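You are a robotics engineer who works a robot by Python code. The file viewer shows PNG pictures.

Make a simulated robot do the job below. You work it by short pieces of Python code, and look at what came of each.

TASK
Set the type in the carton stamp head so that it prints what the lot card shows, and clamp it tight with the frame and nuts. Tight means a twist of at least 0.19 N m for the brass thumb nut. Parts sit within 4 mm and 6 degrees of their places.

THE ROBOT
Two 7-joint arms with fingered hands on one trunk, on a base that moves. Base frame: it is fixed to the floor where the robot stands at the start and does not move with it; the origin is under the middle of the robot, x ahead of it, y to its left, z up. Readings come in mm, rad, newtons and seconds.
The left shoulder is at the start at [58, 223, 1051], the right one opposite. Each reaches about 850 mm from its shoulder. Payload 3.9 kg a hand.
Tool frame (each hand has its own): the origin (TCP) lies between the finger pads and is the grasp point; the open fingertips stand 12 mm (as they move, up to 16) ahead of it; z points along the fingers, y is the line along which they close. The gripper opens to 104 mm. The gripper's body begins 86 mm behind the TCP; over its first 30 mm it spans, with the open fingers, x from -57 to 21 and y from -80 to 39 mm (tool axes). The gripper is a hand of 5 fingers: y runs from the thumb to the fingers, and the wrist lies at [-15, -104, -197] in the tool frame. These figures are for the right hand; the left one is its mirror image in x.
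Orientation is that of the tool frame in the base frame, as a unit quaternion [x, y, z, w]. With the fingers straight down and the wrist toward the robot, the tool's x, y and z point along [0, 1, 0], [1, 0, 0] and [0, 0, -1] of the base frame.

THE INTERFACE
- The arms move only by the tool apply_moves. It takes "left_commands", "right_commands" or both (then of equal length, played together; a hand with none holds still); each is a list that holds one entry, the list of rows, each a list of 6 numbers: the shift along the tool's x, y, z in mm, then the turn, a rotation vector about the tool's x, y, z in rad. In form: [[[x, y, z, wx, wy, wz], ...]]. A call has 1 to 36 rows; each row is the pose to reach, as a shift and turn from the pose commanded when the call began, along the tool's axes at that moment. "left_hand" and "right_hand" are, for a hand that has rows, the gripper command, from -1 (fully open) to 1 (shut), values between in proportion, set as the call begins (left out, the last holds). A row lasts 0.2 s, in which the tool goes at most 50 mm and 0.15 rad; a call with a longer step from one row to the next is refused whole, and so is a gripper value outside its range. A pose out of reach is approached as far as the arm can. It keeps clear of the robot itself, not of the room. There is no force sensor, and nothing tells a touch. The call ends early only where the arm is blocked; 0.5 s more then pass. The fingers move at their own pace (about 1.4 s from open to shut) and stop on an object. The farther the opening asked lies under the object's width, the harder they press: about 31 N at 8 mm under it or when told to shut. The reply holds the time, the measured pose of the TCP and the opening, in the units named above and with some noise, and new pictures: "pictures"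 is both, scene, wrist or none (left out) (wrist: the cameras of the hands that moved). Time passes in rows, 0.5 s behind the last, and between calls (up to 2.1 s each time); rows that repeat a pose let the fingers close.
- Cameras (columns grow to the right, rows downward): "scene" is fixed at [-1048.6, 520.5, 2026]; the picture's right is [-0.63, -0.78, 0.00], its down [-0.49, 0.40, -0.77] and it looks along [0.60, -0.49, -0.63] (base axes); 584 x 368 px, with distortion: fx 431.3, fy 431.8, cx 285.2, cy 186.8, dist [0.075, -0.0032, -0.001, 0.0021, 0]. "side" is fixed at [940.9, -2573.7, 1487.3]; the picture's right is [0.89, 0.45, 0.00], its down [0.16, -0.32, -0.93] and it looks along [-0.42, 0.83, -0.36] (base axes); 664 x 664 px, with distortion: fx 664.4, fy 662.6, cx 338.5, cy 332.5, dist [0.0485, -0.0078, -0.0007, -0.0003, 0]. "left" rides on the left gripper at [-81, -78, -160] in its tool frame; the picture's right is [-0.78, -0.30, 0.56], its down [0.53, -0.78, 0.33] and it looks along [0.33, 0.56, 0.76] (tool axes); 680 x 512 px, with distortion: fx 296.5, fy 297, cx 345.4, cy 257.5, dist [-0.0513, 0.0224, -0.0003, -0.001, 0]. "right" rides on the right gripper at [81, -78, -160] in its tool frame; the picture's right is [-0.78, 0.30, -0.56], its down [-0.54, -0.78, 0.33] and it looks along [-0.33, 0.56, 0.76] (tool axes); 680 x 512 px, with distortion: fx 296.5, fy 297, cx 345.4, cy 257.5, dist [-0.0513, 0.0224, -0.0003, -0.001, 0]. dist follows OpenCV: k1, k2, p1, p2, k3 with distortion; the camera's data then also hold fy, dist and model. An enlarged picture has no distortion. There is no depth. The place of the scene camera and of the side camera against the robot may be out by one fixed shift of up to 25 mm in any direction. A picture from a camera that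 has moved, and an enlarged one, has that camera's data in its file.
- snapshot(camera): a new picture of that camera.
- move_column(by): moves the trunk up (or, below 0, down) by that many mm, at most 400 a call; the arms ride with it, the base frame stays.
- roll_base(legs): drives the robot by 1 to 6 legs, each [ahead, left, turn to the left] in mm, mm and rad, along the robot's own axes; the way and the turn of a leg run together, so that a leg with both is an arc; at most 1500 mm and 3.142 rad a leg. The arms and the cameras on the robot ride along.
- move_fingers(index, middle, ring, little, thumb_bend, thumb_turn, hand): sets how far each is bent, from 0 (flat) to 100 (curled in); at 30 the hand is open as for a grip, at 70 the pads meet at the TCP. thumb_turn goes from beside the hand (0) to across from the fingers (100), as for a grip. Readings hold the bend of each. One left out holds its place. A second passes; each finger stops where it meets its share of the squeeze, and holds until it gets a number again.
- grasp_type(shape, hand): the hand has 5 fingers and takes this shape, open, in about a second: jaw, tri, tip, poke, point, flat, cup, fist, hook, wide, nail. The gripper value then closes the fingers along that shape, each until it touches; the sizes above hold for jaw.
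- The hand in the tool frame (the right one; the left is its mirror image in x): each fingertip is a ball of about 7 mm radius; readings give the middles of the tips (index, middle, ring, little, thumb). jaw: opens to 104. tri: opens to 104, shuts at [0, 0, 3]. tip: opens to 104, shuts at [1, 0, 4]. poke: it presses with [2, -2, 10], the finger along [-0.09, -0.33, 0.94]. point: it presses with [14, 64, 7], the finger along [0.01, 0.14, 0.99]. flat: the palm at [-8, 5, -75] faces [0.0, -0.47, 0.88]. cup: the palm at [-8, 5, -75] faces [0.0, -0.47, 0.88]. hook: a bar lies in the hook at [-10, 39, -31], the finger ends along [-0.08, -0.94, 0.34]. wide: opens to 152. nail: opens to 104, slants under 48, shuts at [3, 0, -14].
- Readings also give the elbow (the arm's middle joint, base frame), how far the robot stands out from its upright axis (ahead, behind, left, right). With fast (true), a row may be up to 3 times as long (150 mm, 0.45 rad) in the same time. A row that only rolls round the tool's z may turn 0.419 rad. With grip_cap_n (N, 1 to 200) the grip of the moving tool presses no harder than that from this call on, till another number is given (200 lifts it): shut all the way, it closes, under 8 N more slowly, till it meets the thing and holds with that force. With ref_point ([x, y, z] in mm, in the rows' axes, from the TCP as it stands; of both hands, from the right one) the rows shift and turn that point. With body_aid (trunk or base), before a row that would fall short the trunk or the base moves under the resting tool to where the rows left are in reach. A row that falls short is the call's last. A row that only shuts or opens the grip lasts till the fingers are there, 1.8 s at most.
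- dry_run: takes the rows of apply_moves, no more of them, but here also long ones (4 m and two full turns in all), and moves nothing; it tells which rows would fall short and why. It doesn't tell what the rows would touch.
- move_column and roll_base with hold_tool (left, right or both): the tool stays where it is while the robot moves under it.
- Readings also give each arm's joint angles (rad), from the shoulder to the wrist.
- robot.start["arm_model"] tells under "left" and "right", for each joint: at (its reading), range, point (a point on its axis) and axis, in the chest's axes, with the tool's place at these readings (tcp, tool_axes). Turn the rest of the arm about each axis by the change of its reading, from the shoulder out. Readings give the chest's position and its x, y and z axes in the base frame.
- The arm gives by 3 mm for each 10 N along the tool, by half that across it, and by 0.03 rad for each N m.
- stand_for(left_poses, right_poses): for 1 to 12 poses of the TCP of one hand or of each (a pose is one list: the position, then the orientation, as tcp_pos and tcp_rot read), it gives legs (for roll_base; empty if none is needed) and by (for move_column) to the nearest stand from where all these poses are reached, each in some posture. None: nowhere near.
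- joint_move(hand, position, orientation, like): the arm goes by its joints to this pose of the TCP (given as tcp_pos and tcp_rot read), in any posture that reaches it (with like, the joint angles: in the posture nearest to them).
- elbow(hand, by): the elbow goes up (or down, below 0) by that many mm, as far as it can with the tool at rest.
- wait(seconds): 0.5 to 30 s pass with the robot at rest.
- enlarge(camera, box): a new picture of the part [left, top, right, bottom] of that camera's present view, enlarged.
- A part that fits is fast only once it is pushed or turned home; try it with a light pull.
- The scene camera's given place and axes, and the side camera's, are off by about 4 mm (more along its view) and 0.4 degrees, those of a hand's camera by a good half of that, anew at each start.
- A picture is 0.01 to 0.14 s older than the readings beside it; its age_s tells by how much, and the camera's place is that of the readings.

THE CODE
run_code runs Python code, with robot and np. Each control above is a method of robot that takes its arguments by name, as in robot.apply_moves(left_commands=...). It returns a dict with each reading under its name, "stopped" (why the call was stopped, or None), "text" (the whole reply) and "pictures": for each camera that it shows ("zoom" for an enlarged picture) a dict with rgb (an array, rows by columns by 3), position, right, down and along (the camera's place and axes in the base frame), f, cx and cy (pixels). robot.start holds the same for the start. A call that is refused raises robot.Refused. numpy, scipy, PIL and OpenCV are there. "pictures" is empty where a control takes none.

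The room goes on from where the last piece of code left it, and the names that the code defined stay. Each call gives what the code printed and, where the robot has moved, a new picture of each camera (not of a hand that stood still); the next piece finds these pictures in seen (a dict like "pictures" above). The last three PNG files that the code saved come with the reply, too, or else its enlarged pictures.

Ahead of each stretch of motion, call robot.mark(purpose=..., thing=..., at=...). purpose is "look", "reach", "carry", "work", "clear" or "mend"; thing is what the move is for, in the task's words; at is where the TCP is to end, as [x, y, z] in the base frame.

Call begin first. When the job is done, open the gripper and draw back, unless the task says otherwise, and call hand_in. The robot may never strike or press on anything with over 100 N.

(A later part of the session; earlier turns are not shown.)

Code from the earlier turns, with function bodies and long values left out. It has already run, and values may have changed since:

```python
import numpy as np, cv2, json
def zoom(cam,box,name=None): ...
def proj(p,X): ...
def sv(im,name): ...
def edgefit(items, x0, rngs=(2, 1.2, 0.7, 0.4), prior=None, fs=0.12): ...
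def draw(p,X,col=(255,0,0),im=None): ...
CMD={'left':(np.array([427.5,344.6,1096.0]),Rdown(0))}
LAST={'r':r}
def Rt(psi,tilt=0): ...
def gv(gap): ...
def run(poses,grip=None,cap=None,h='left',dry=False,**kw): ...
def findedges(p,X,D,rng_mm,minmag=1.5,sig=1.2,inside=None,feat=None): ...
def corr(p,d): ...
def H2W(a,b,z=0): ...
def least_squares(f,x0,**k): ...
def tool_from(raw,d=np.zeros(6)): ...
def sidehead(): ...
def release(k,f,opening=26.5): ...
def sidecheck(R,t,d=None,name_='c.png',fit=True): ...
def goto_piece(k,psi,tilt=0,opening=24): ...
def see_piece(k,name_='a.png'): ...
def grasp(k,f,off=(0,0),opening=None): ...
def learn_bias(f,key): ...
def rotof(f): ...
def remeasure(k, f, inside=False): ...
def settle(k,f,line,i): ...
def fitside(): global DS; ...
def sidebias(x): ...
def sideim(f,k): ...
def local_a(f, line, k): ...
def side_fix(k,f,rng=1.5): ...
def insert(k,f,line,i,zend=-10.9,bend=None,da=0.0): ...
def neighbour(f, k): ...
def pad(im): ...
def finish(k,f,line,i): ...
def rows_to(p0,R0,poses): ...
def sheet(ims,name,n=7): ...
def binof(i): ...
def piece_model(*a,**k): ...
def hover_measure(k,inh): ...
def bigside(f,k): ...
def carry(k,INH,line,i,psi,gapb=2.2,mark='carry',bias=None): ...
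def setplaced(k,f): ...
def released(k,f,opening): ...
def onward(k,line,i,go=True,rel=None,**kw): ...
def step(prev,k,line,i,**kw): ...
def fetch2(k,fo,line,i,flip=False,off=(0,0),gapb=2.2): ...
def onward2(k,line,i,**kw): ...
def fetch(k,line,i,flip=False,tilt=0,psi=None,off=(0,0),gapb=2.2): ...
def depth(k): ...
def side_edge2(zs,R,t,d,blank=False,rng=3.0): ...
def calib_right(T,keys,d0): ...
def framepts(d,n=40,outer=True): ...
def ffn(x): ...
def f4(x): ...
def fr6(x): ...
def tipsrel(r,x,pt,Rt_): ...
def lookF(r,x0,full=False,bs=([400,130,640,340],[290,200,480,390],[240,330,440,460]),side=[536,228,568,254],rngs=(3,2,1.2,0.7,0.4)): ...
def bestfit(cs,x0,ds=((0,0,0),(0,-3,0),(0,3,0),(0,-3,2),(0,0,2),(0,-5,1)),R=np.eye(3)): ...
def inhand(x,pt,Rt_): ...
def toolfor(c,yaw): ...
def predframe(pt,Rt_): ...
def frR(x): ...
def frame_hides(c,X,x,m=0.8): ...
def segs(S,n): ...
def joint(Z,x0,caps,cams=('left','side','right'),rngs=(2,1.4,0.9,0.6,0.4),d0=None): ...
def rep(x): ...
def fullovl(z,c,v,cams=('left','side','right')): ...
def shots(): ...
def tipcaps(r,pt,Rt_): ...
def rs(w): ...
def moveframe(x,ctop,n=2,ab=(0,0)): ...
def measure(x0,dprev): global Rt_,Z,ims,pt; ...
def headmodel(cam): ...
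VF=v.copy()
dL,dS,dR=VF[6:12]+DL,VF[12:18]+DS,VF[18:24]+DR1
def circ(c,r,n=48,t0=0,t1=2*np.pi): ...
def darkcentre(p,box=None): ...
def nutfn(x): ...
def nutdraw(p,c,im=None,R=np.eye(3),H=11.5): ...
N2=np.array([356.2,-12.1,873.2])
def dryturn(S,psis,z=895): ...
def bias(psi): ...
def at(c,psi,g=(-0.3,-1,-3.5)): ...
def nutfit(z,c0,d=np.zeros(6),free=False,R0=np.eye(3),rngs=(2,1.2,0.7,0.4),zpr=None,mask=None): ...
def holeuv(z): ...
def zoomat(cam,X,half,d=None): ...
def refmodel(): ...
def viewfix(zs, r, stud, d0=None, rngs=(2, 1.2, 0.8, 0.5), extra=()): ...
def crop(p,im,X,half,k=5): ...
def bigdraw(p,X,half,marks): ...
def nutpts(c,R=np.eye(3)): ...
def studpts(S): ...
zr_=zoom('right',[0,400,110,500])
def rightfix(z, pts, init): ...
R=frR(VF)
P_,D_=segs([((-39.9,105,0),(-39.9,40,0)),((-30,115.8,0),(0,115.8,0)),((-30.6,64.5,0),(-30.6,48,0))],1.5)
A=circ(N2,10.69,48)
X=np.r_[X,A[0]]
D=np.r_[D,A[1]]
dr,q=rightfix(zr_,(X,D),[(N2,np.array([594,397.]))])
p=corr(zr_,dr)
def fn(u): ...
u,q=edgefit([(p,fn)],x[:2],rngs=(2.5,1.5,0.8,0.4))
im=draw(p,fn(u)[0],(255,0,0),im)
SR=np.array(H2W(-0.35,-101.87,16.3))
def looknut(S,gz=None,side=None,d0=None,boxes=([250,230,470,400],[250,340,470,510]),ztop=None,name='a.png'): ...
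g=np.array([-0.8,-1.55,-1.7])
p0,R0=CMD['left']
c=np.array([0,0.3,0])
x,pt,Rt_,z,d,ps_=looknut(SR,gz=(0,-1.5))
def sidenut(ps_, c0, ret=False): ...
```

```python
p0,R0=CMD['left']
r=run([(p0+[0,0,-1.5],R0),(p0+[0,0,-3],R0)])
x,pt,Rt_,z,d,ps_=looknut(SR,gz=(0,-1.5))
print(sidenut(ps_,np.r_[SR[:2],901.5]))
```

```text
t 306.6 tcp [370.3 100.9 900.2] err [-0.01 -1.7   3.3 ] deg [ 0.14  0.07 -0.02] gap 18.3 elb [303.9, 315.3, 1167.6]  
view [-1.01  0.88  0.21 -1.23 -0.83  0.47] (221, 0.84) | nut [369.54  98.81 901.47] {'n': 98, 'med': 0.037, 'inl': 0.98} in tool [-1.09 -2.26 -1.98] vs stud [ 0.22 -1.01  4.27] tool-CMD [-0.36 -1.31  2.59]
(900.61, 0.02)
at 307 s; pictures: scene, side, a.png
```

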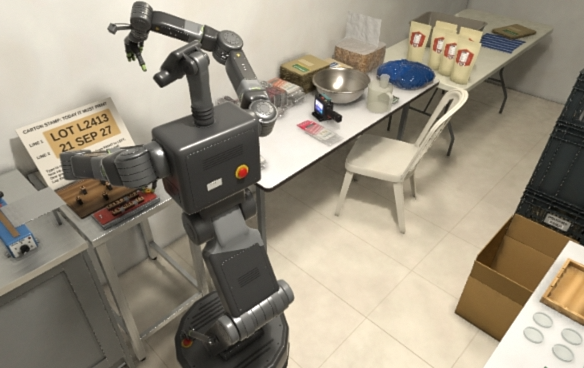

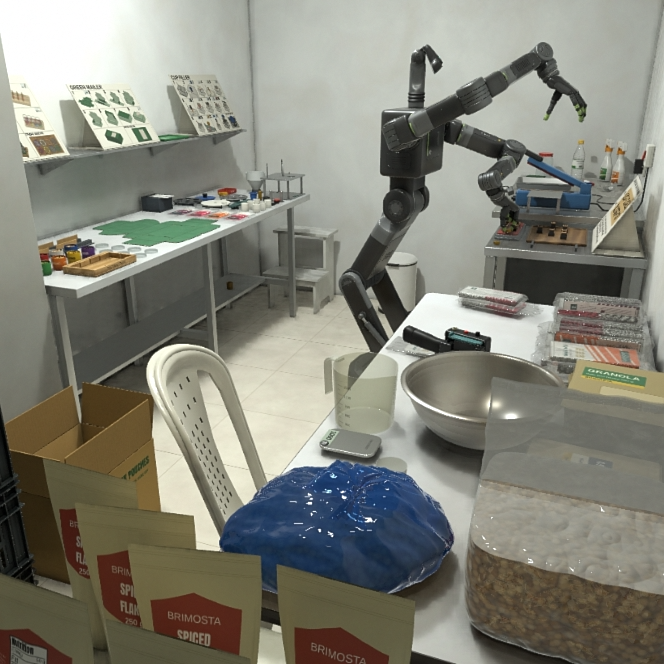

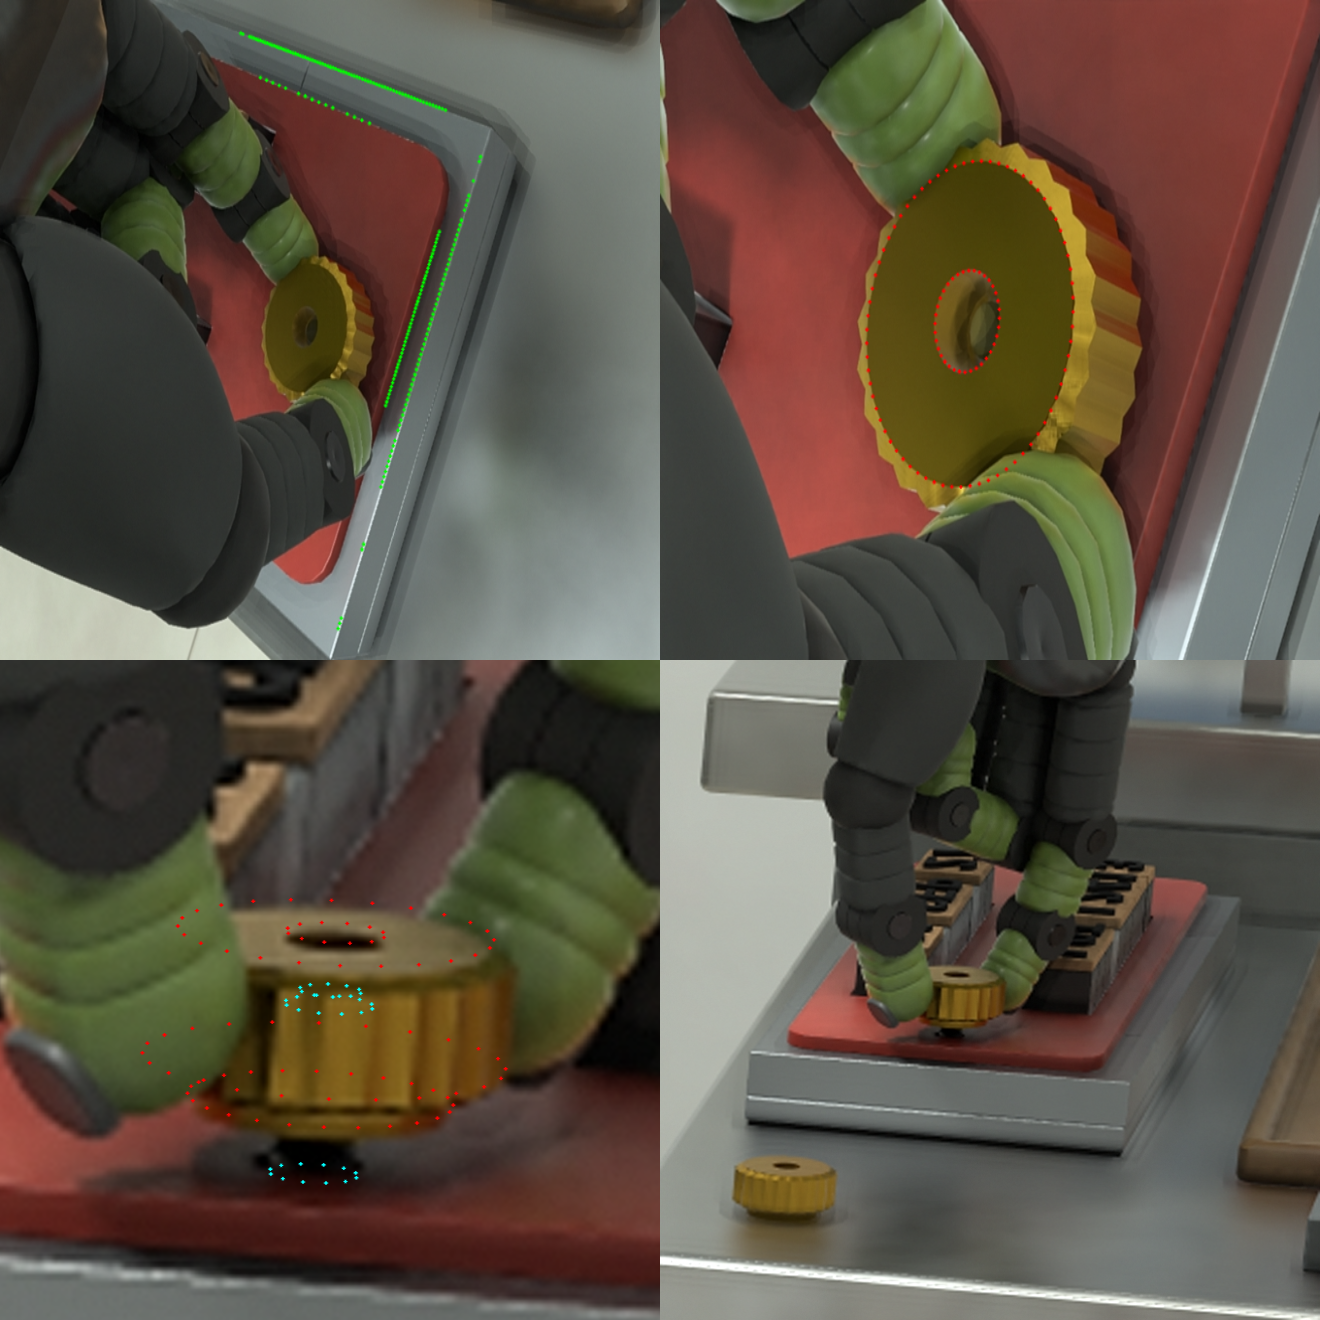

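```python
robot.mark(purpose='work',thing='brass thumb nut (right)',at=[369.3,99.8,897])
g=np.array([-0.75,-1.6,-1.7])
BT={55:(-0.75,-1.1),5.6:(-1.5,-1.3),-174:(-2.9,0.3)}
def biasT(psi,T):
    k=sorted(T);return np.array([np.interp(psi,k,[T[a][i] for a in k]) for i in(0,1)])
def onaxis(S,psi,zc,T,g_=None):
    R=Rt(psi);return np.r_[S[:2]-(R@(g if g_ is None else g_))[:2]-biasT(psi,T),zc],R
def stroke(S,a,b,z0,z1,T,step=15,g_=None):
    n=int(np.ceil(abs(b-a)/step))+1;w=np.ones(n);w[0]=w[-1]=0.5;ts=np.cumsum(w)/w.sum()
    return [onaxis(S,a+(b-a)*t,z0+(z1-z0)*t,T,g_) for t in ts]
BT[-85]=(-2.6,-1.0)
p0=CMD['left'][0];print(p0,onaxis(SR,55,p0[2],BT)[0])
ps=stroke(SR,55,-35,p0[2],p0[2]-0.6,BT)
try: r=run(ps)
except robot.Refused as e: print(e)
```

```text
[370.31 102.6  896.9 ] [370.38 102.67 896.9 ]
t 308.5 tcp [373.1 101.1 901.4] err [0.04 0.41 5.1 ] deg [-0.15 -0.21 -0.13] gap 16.7 elb [264.6, 428.3, 1259.9]
at 308 s; pictures: scene, left, side
```

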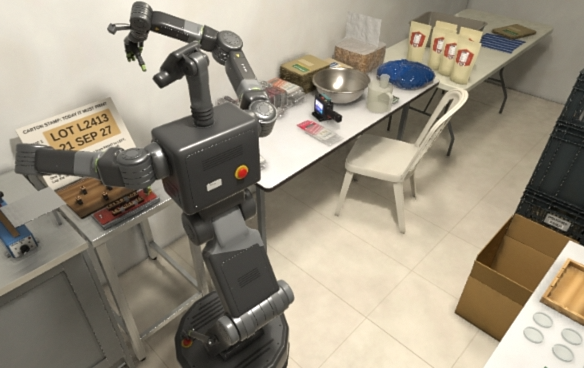

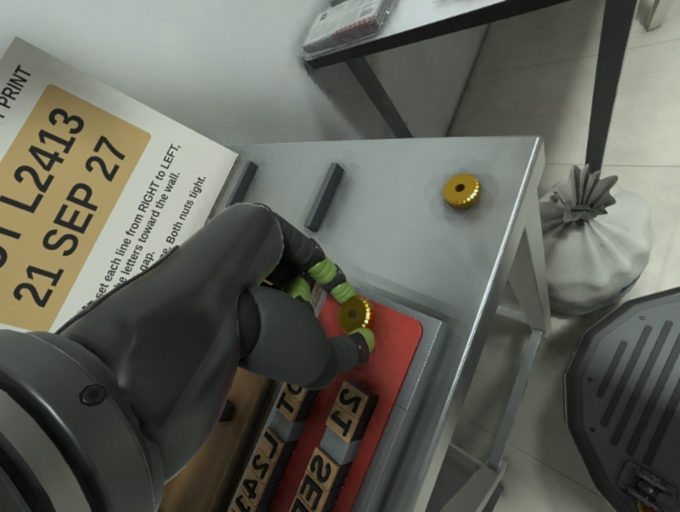

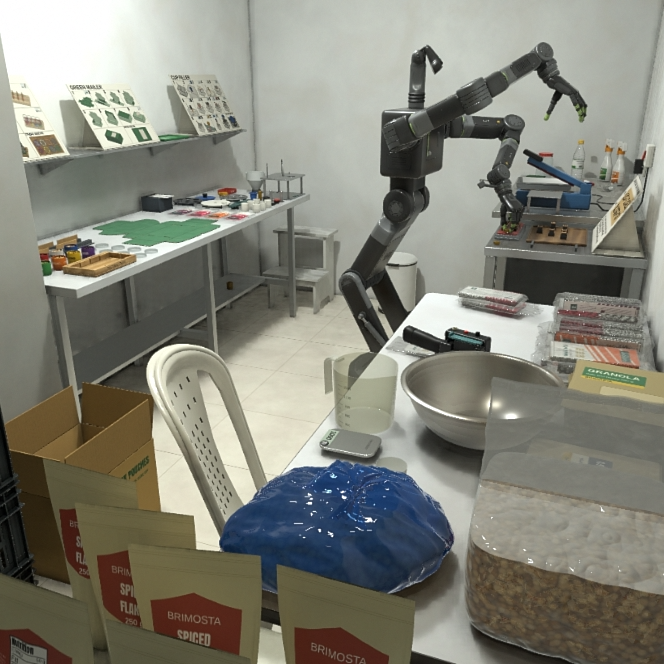

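```python
x,pt,Rt_,z,d,ps_=looknut(SR,gz=(0,-1.5,1.5),boxes=([300,260,490,420],[300,370,490,512]))
print(sidenut(ps_,np.r_[SR[:2],900.5]),r['left_fingertips'],r['left_joint angles'])
```

```text
view [ 0.59 -1.15  1.12  0.64  0.1  -1.44] (280, 0.99) | nut [369.62  99.58 900.95] {'n': 97, 'med': 0.045, 'inl': 0.99} in tool [-1.29 -1.51 -1.66] vs stud [ 0.29 -0.24  3.75] tool-CMD [-1.45 -0.92  3.  ]
(900.41, -0.15) [[-1.0, 16.5, 4.2], [7.4, -3.5, -58.0], [26.0, -3.9, -65.7], [36.7, -6.2, -70.4], [-2.7, -18.2, 3.8]] [1.55, 0.728, -2.213, 2.143, 0.396, -0.771, 1.41]
at 308 s; pictures: a.png
```

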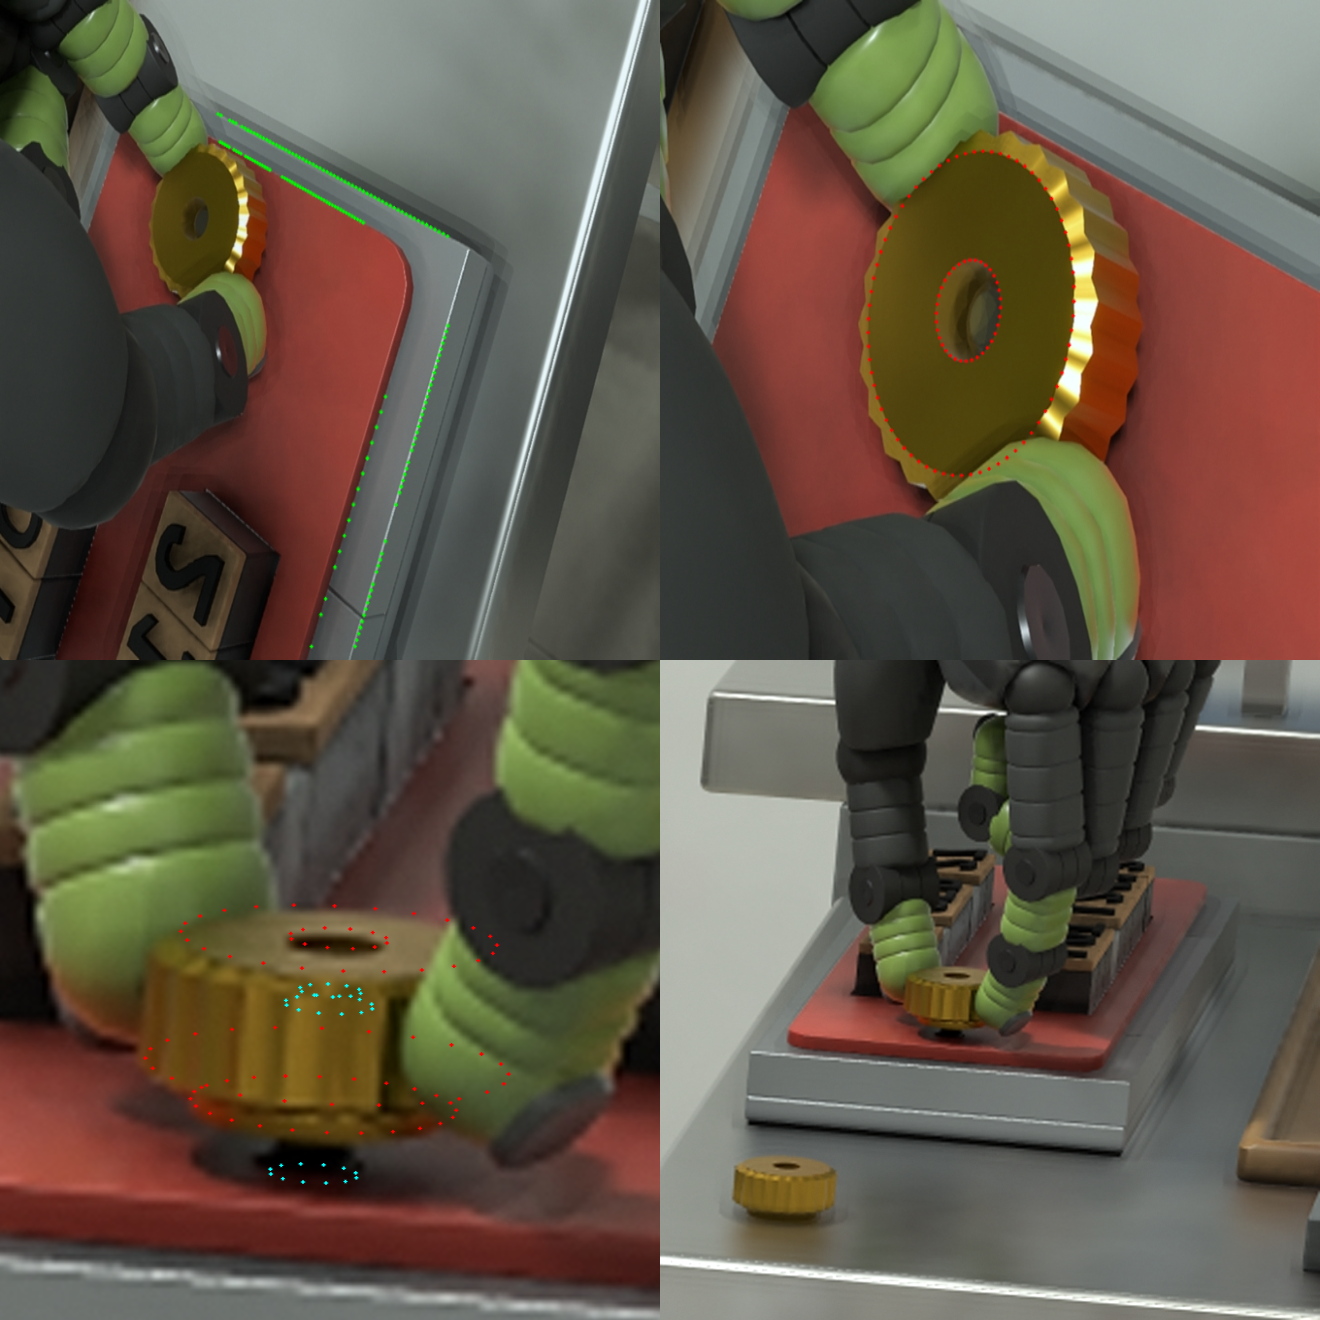

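```python
BT[-35]=(-1.6,-1.0)
p0=CMD['left'][0]
r=run(stroke(SR,-35,-125,p0[2],p0[2]-0.1,BT))
x,pt,Rt_,z,d,ps_=looknut(SR,gz=(0,-1.5,1.5),boxes=([300,230,520,400],[350,330,590,512]))
print(sidenut(ps_,np.r_[SR[:2],900.2]),r['left_fingertips'],r['left_joint angles'])
```

```text
t 311.8 tcp [372.3  96.8 899.7] err [ 0.54 -1.7   3.5 ] deg [-0.22  0.07  0.2 ] gap 15.8 elb [239.3, 401.2, 1119.5]  
view [-0.41 -0.34  2.41 -0.92 -2.29 -2.15] (320, 0.96) | nut [369.88  99.34 900.24] {'n': 90, 'med': 0.046, 'inl': 0.99} in tool [-0.38 -1.7  -1.57] vs stud [ 0.56 -0.49  3.04] tool-CMD [-2.54 -0.78  2.48]
(900.11, -0.06) [[-1.0, 16.5, 4.2], [7.4, -3.5, -58.0], [26.0, -3.9, -65.7], [36.7, -6.2, -70.4], [0.2, -17.8, 3.8]] [0.951, 0.627, -1.236, 1.595, 1.714, -1.363, -1.368]
at 312 s; pictures: scene, left, side, a.png
```

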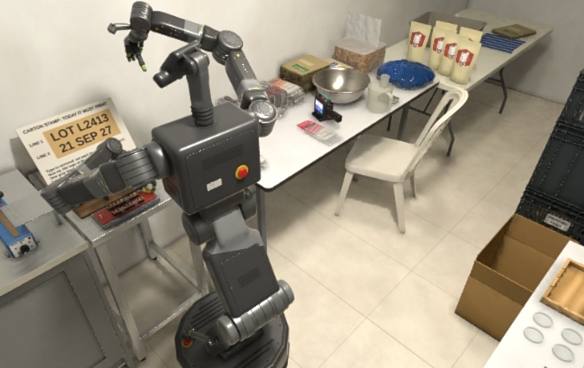

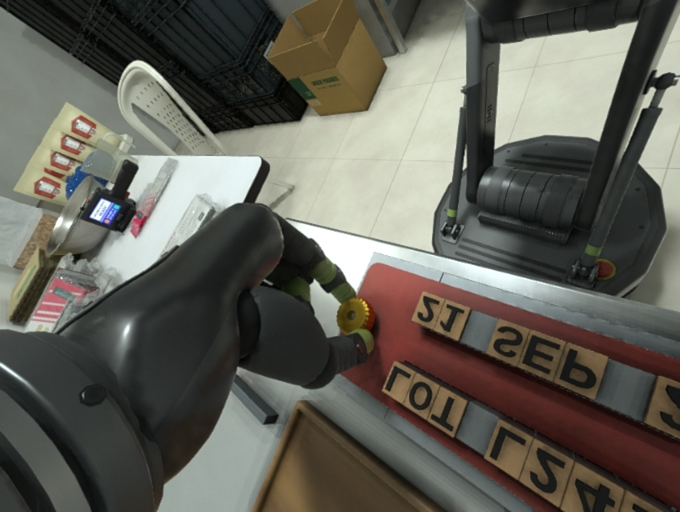

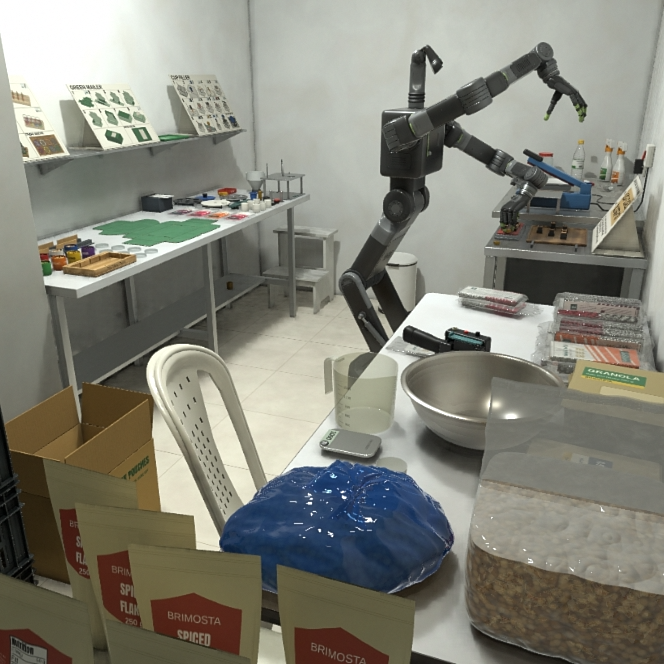

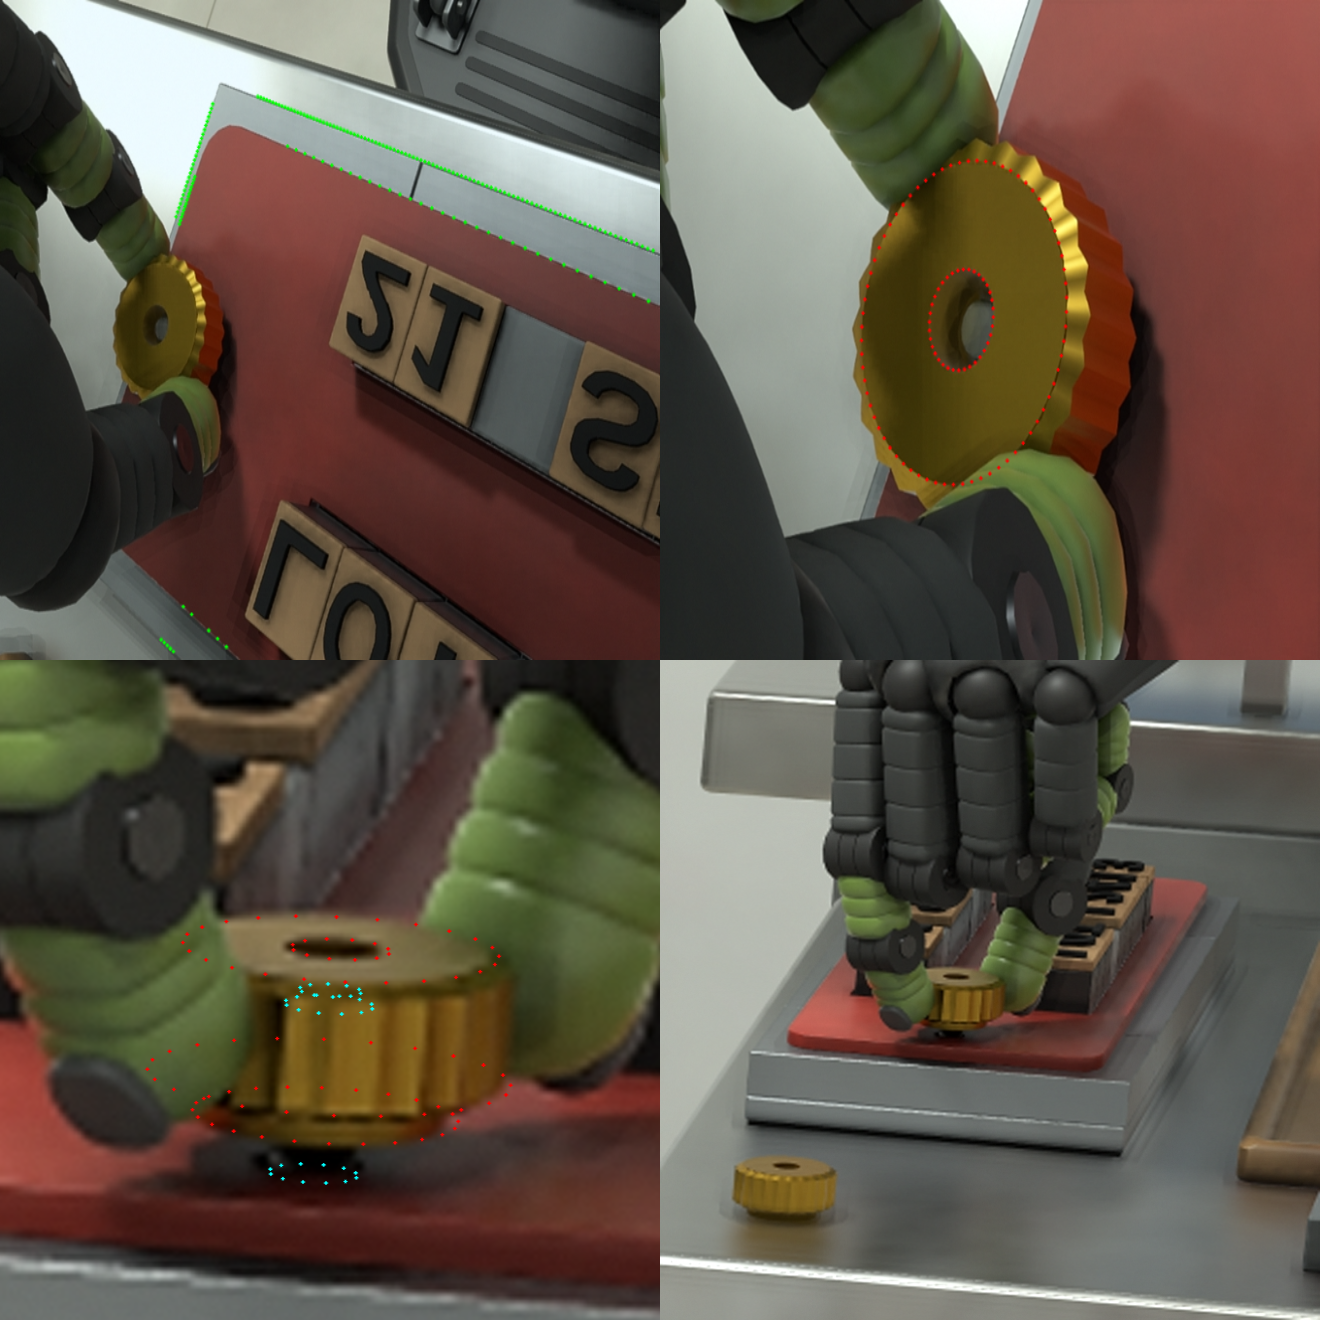

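```python
BT[-125]=(-2.4,-0.8);BT[-85]=(-2.0,-1.0);BT[-174]=(-2.8,0.1);BT[-225]=(-2.3,0.5)
p0=CMD['left'][0]
ps=stroke(SR,-125,-220,p0[2],p0[2]-0.26,BT);print(run(ps,dry=True))
r=run(ps)
x,pt,Rt_,z,d,ps_=looknut(SR,gz=(0,-1.5,1.5),boxes=([300,200,480,400],[270,100,450,270]))
print(sidenut(ps_,np.r_[SR[:2],900.]),r['left_fingertips'],r['left_joint angles'])
```

```text
every row is in reach
t 313.8 tcp [370.2  98.8 900.1] err [ 0.23 -1.02  4.16] deg [-0.06 -0.15  0.05] gap 15.8 elb [320.3, 282.0, 1196.1]  
view [-0.7  -0.52  1.77  0.23 -0.59 -1.64] (352, 0.83) | nut [370.4   99.57 901.18] {'n': 83, 'med': 0.064, 'inl': 0.9} in tool [-0.65 -2.02 -2.25] vs stud [ 1.07 -0.25  3.98] tool-CMD [-1.53  0.55  2.99]
(899.89, -0.06) [[-1.0, 16.5, 4.2], [7.4, -3.5, -58.0], [26.0, -3.9, -65.7], [36.7, -6.2, -70.4], [-1.3, -17.8, 3.3]] [1.34, 0.244, -1.808, 1.415, 1.7, -1.812, -2.625]
at 314 s; pictures: scene, left, side, a.png
```

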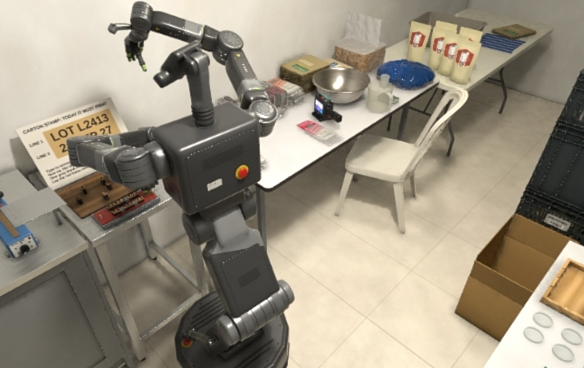

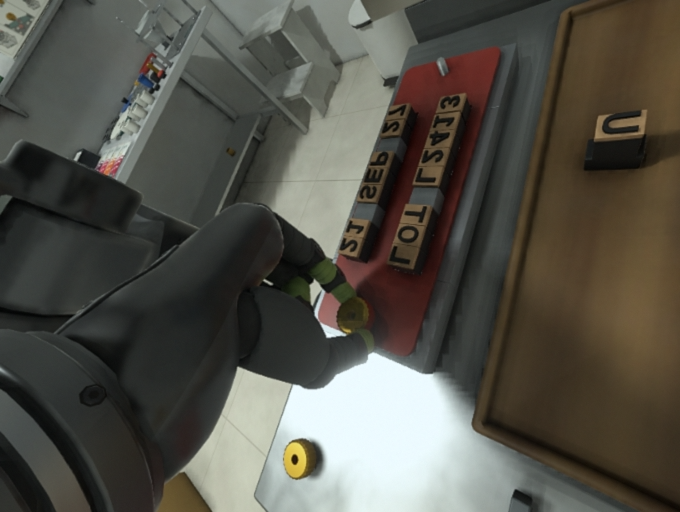

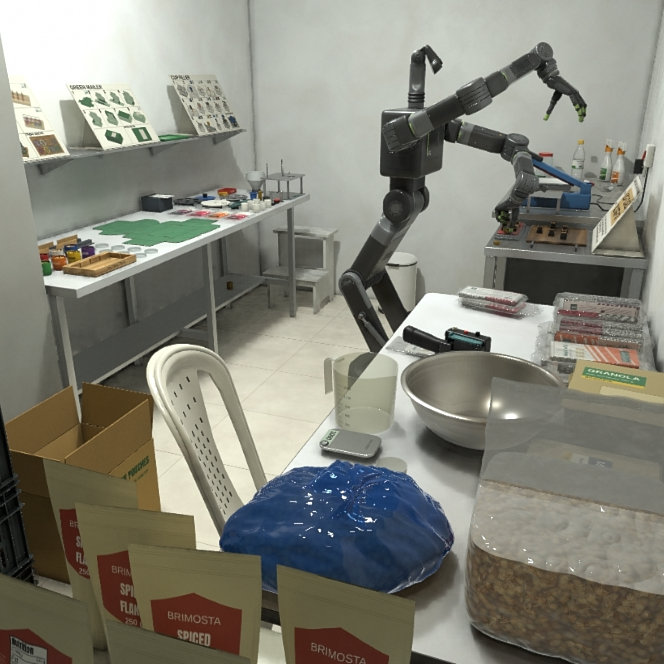

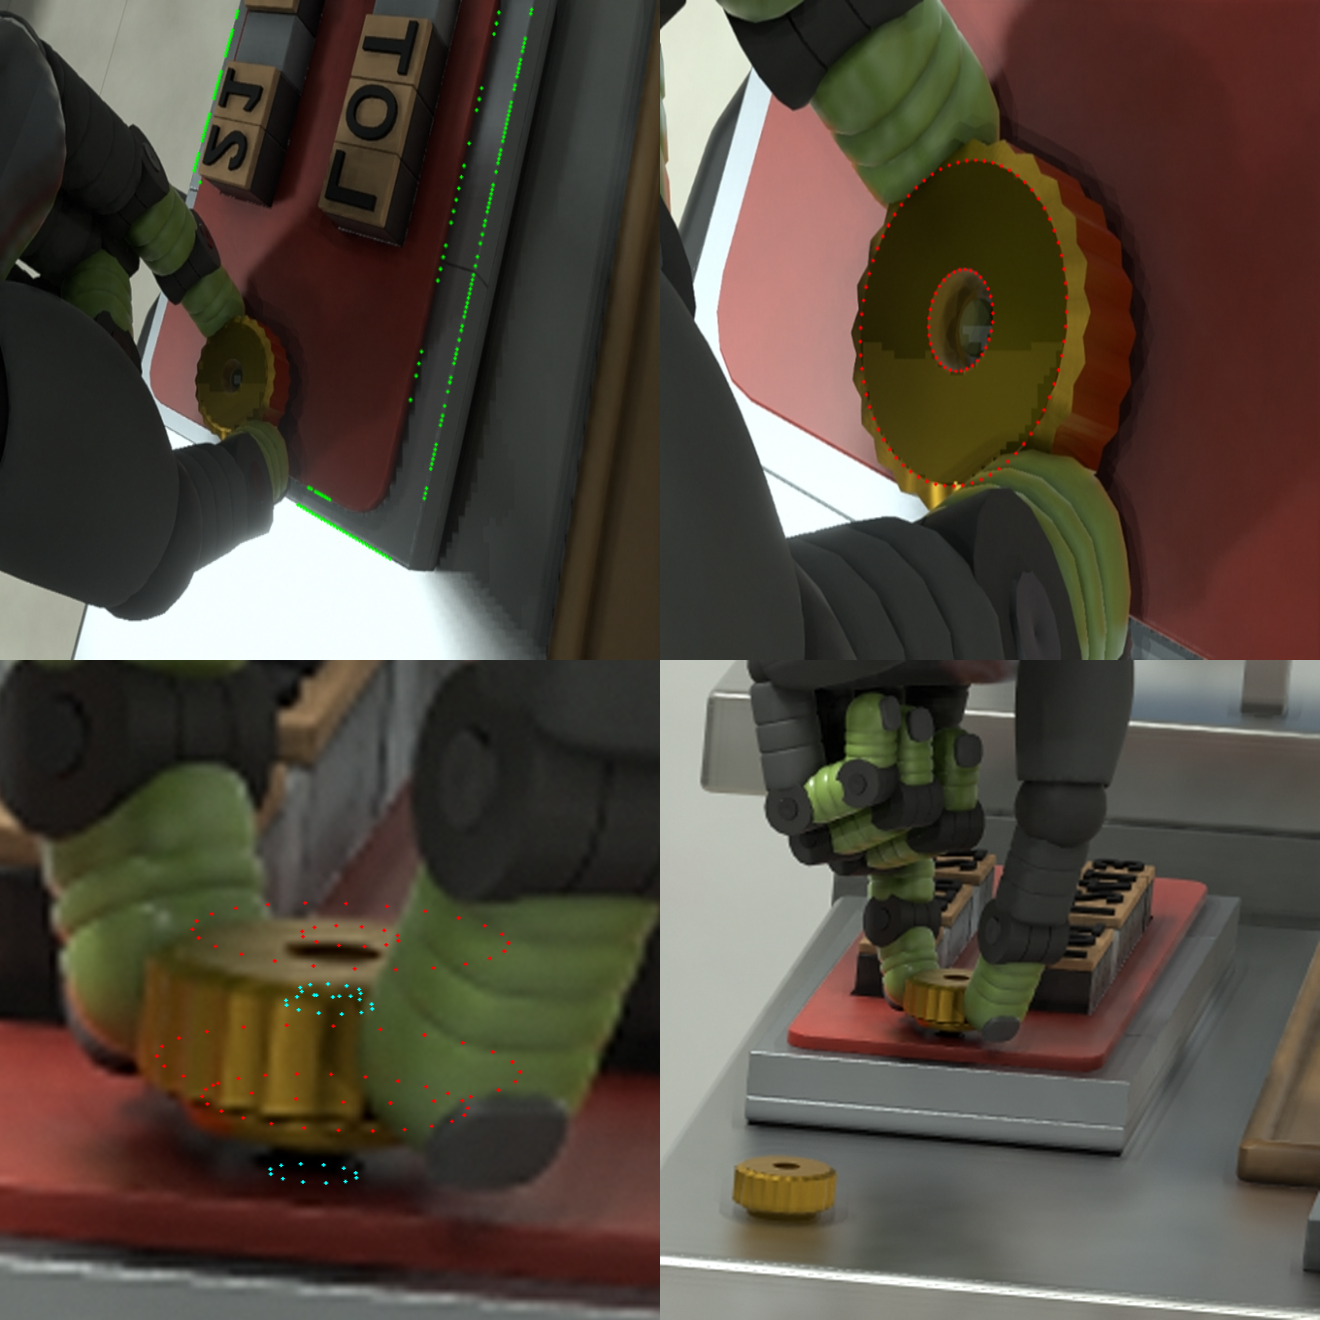

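```python
BT[70]=(-0.6,-1.0)
p0,R0=CMD['left'];top=899.89
ps=[(p0,R0)]+stroke(SR,-220,70,p0[2],top-4.2,BT,step=20)
print(run(ps,dry=True))
r=run(ps,grip=gv(36))
x,pt,Rt_,z,d,ps_=looknut(SR,gz=(0,-1.5,1.5))
print(sidenut(ps_,np.r_[SR[:2],900.]),r['left_fingertips'],r['left_joint angles'])
```

```text
every row is in reach
t 319.1 tcp [369.9 102.3 897.9] err [ 0.13 -0.29  2.21] deg [ 0.32 -0.17  0.19] gap 33.9 elb [301.4, 304.2, 1156.7]  
view [-2.07  0.44  0.89 -0.56 -1.83  0.42] (172, 0.74) | nut [369.23 102.05 903.17] {'n': 102, 'med': 0.045, 'inl': 1.0} in tool [-2.17 -3.58 -3.14] vs stud [-0.1   2.23  5.97] tool-CMD [-1.36  3.59  4.36]
(899.88, 0.02) [[-0.5, 26.0, 4.3], [7.7, -4.4, -48.7], [25.2, -5.9, -55.0], [36.4, -8.8, -61.4], [0.4, -25.2, 2.5]] [1.196, 0.312, -1.742, 1.834, 0.923, -2.016, 2.784]
at 319 s; pictures: scene, left, side, a.png
```

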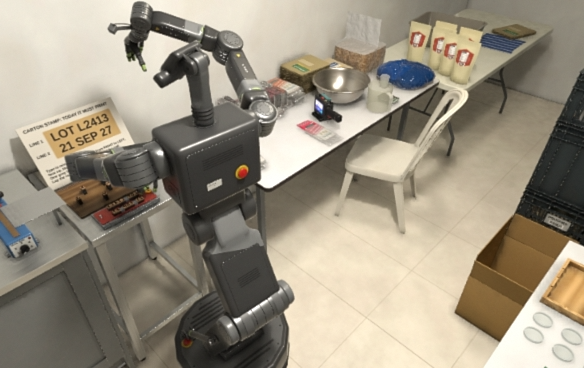

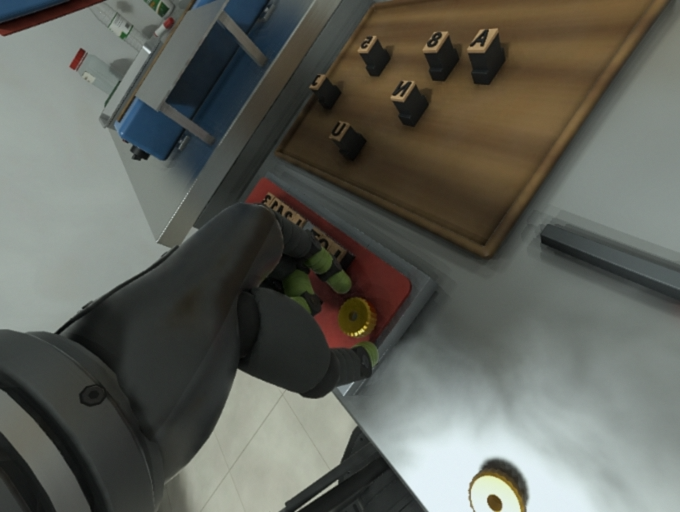

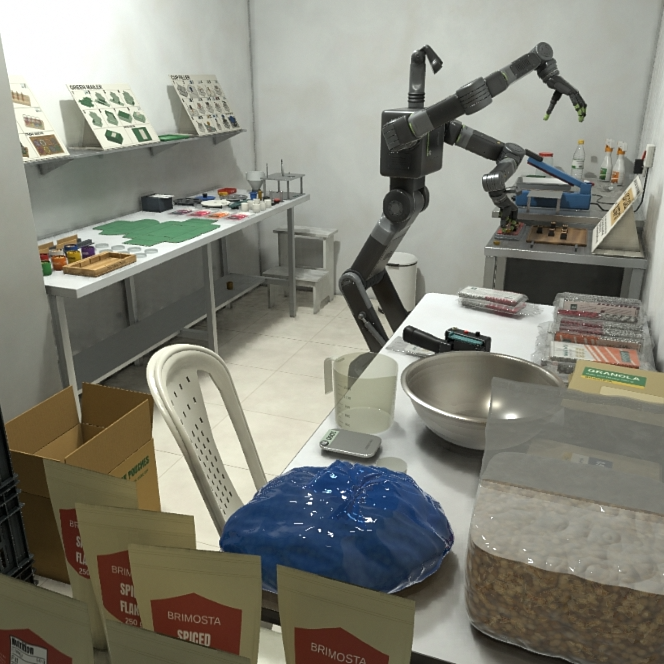

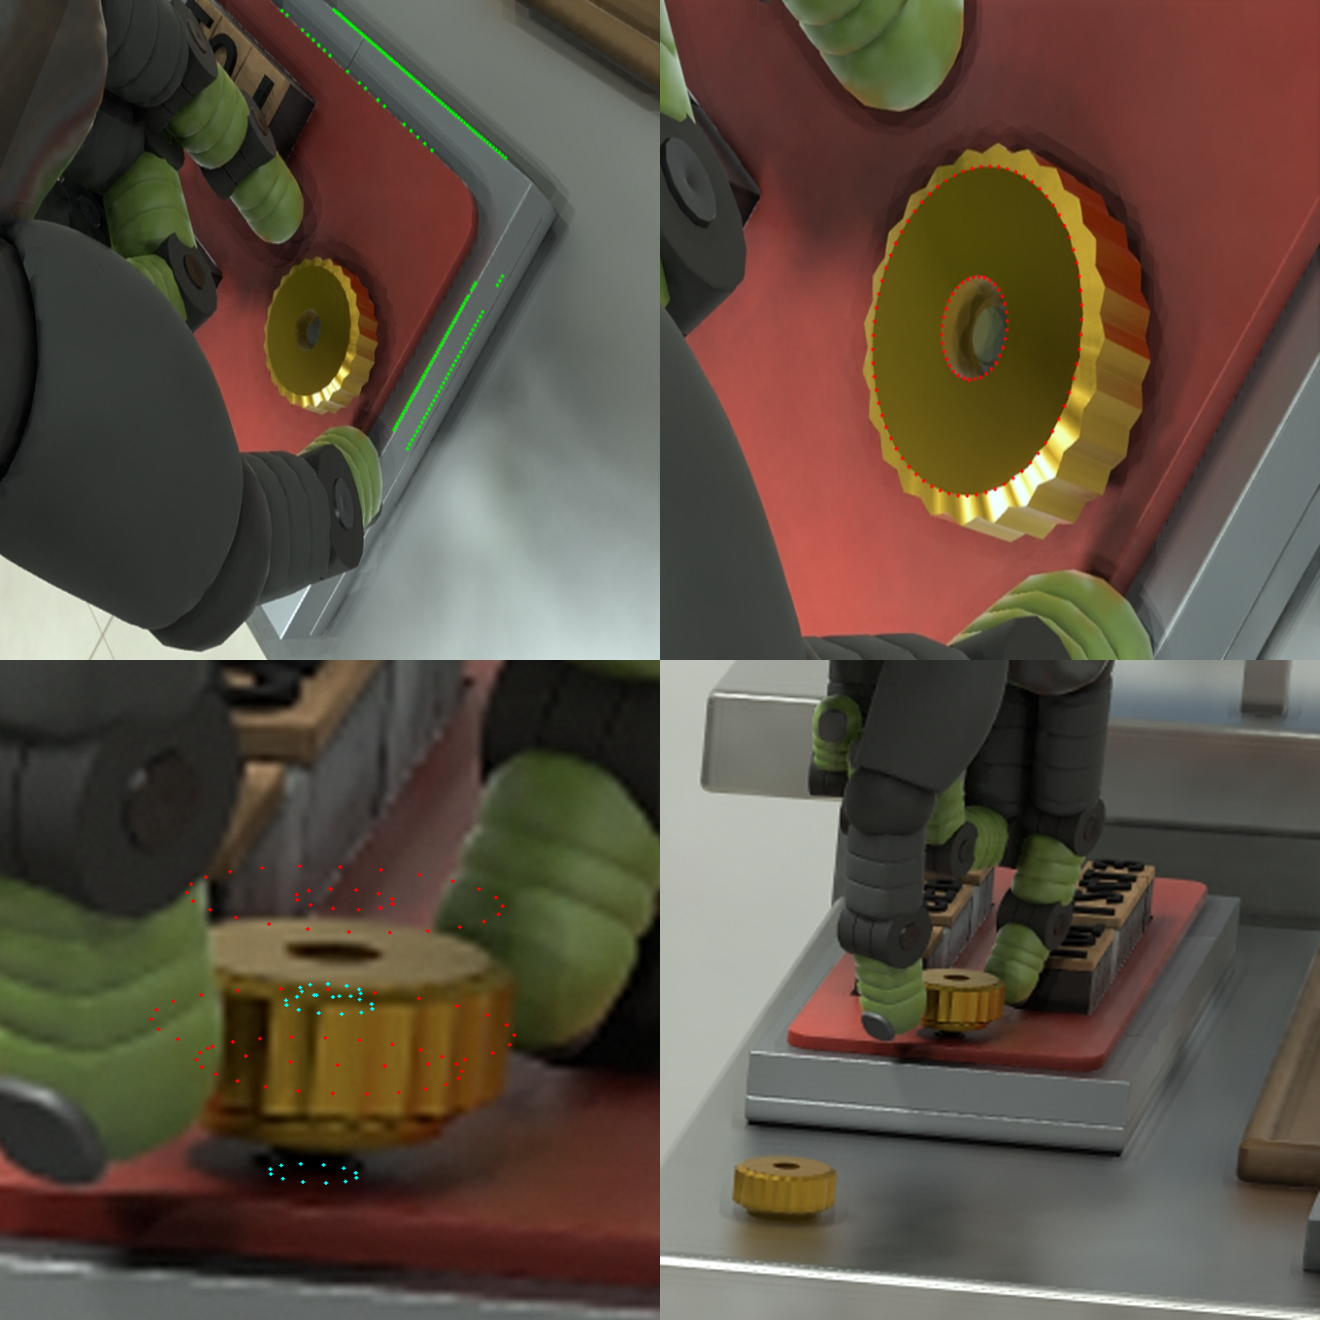

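```python
SBOX={'R':[496,216,524,244]}
def nuttop(S,guess,box):
    return sidenut(corr(zoom('side',box),dS),np.r_[S[:2],guess])[0]
def inhandnut(top_in=-1.7):
    z=zoom('left',[310,282,400,350]);pt,Rt_=tool_from(z)
    x,q,im=nutfit(z,pt+Rt_@g,rngs=(2.5,1.5,0.8,0.4),zpr=(pt[2]-top_in,0.1));return ((x-pt)@Rt_).round(2),z
def close(cap): 
    return run([CMD['left']],grip=1,cap=cap)
def fwd(S,a,b,T,step=18):
    z0=CMD['left'][0][2];return run(stroke(S,a,b,z0,z0-abs(a-b)/360,T,step=step))
def back(S,a,b,top,T,gap=36):
    p0,R0=CMD['left'];return run([(p0,R0)]+stroke(S,a,b,p0[2],top-4.2,T,step=20),grip=gv(gap))
ims=[]
for k in range(2):
    close(10);print('  in hand',inhandnut()[0])
    fwd(SR,70,-220,BT);ih,z=inhandnut();ims.append(z['rgb'])
    t2=nuttop(SR,top-0.8,SBOX['R']);print('top',t2,'drop',round(top-t2,2),'in hand',ih);ok=0.55<top-t2<1.05;top=t2
    if not ok: break
    back(SR,-220,70,top,BT)
zsd=zoom('side',SBOX['R']);ps_=corr(zsd,dS);print(nuttop(SR,top,SBOX['R']))
sheet([cv2.resize(i,(660,660)) for i in ims]+[bigdraw(ps_,SR,90,[]),zsd['rgb'][:660,:660]],'a.png',n=2)
```

```text
t 320.6 tcp [369.7 101.9 897.9] err [-0.07 -0.69  2.21] deg [0.13 0.09 0.08] gap 16.5 elb [301.4, 304.2, 1156.7]  
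  in hand [-2.25 -3.14 -3.13]
t 324.3 tcp [372.9  98.8 899.5] err [ 2.93 -1.02  4.62] deg [ -0.07  -0.2  144.14] gap 16.4 elb [289.0, 386.5, 1332.1]  
top 897.51 drop 2.38 in hand [-3.91 -2.29 -2.69]
897.5
at 324 s; pictures: scene, left, side, a.png
```

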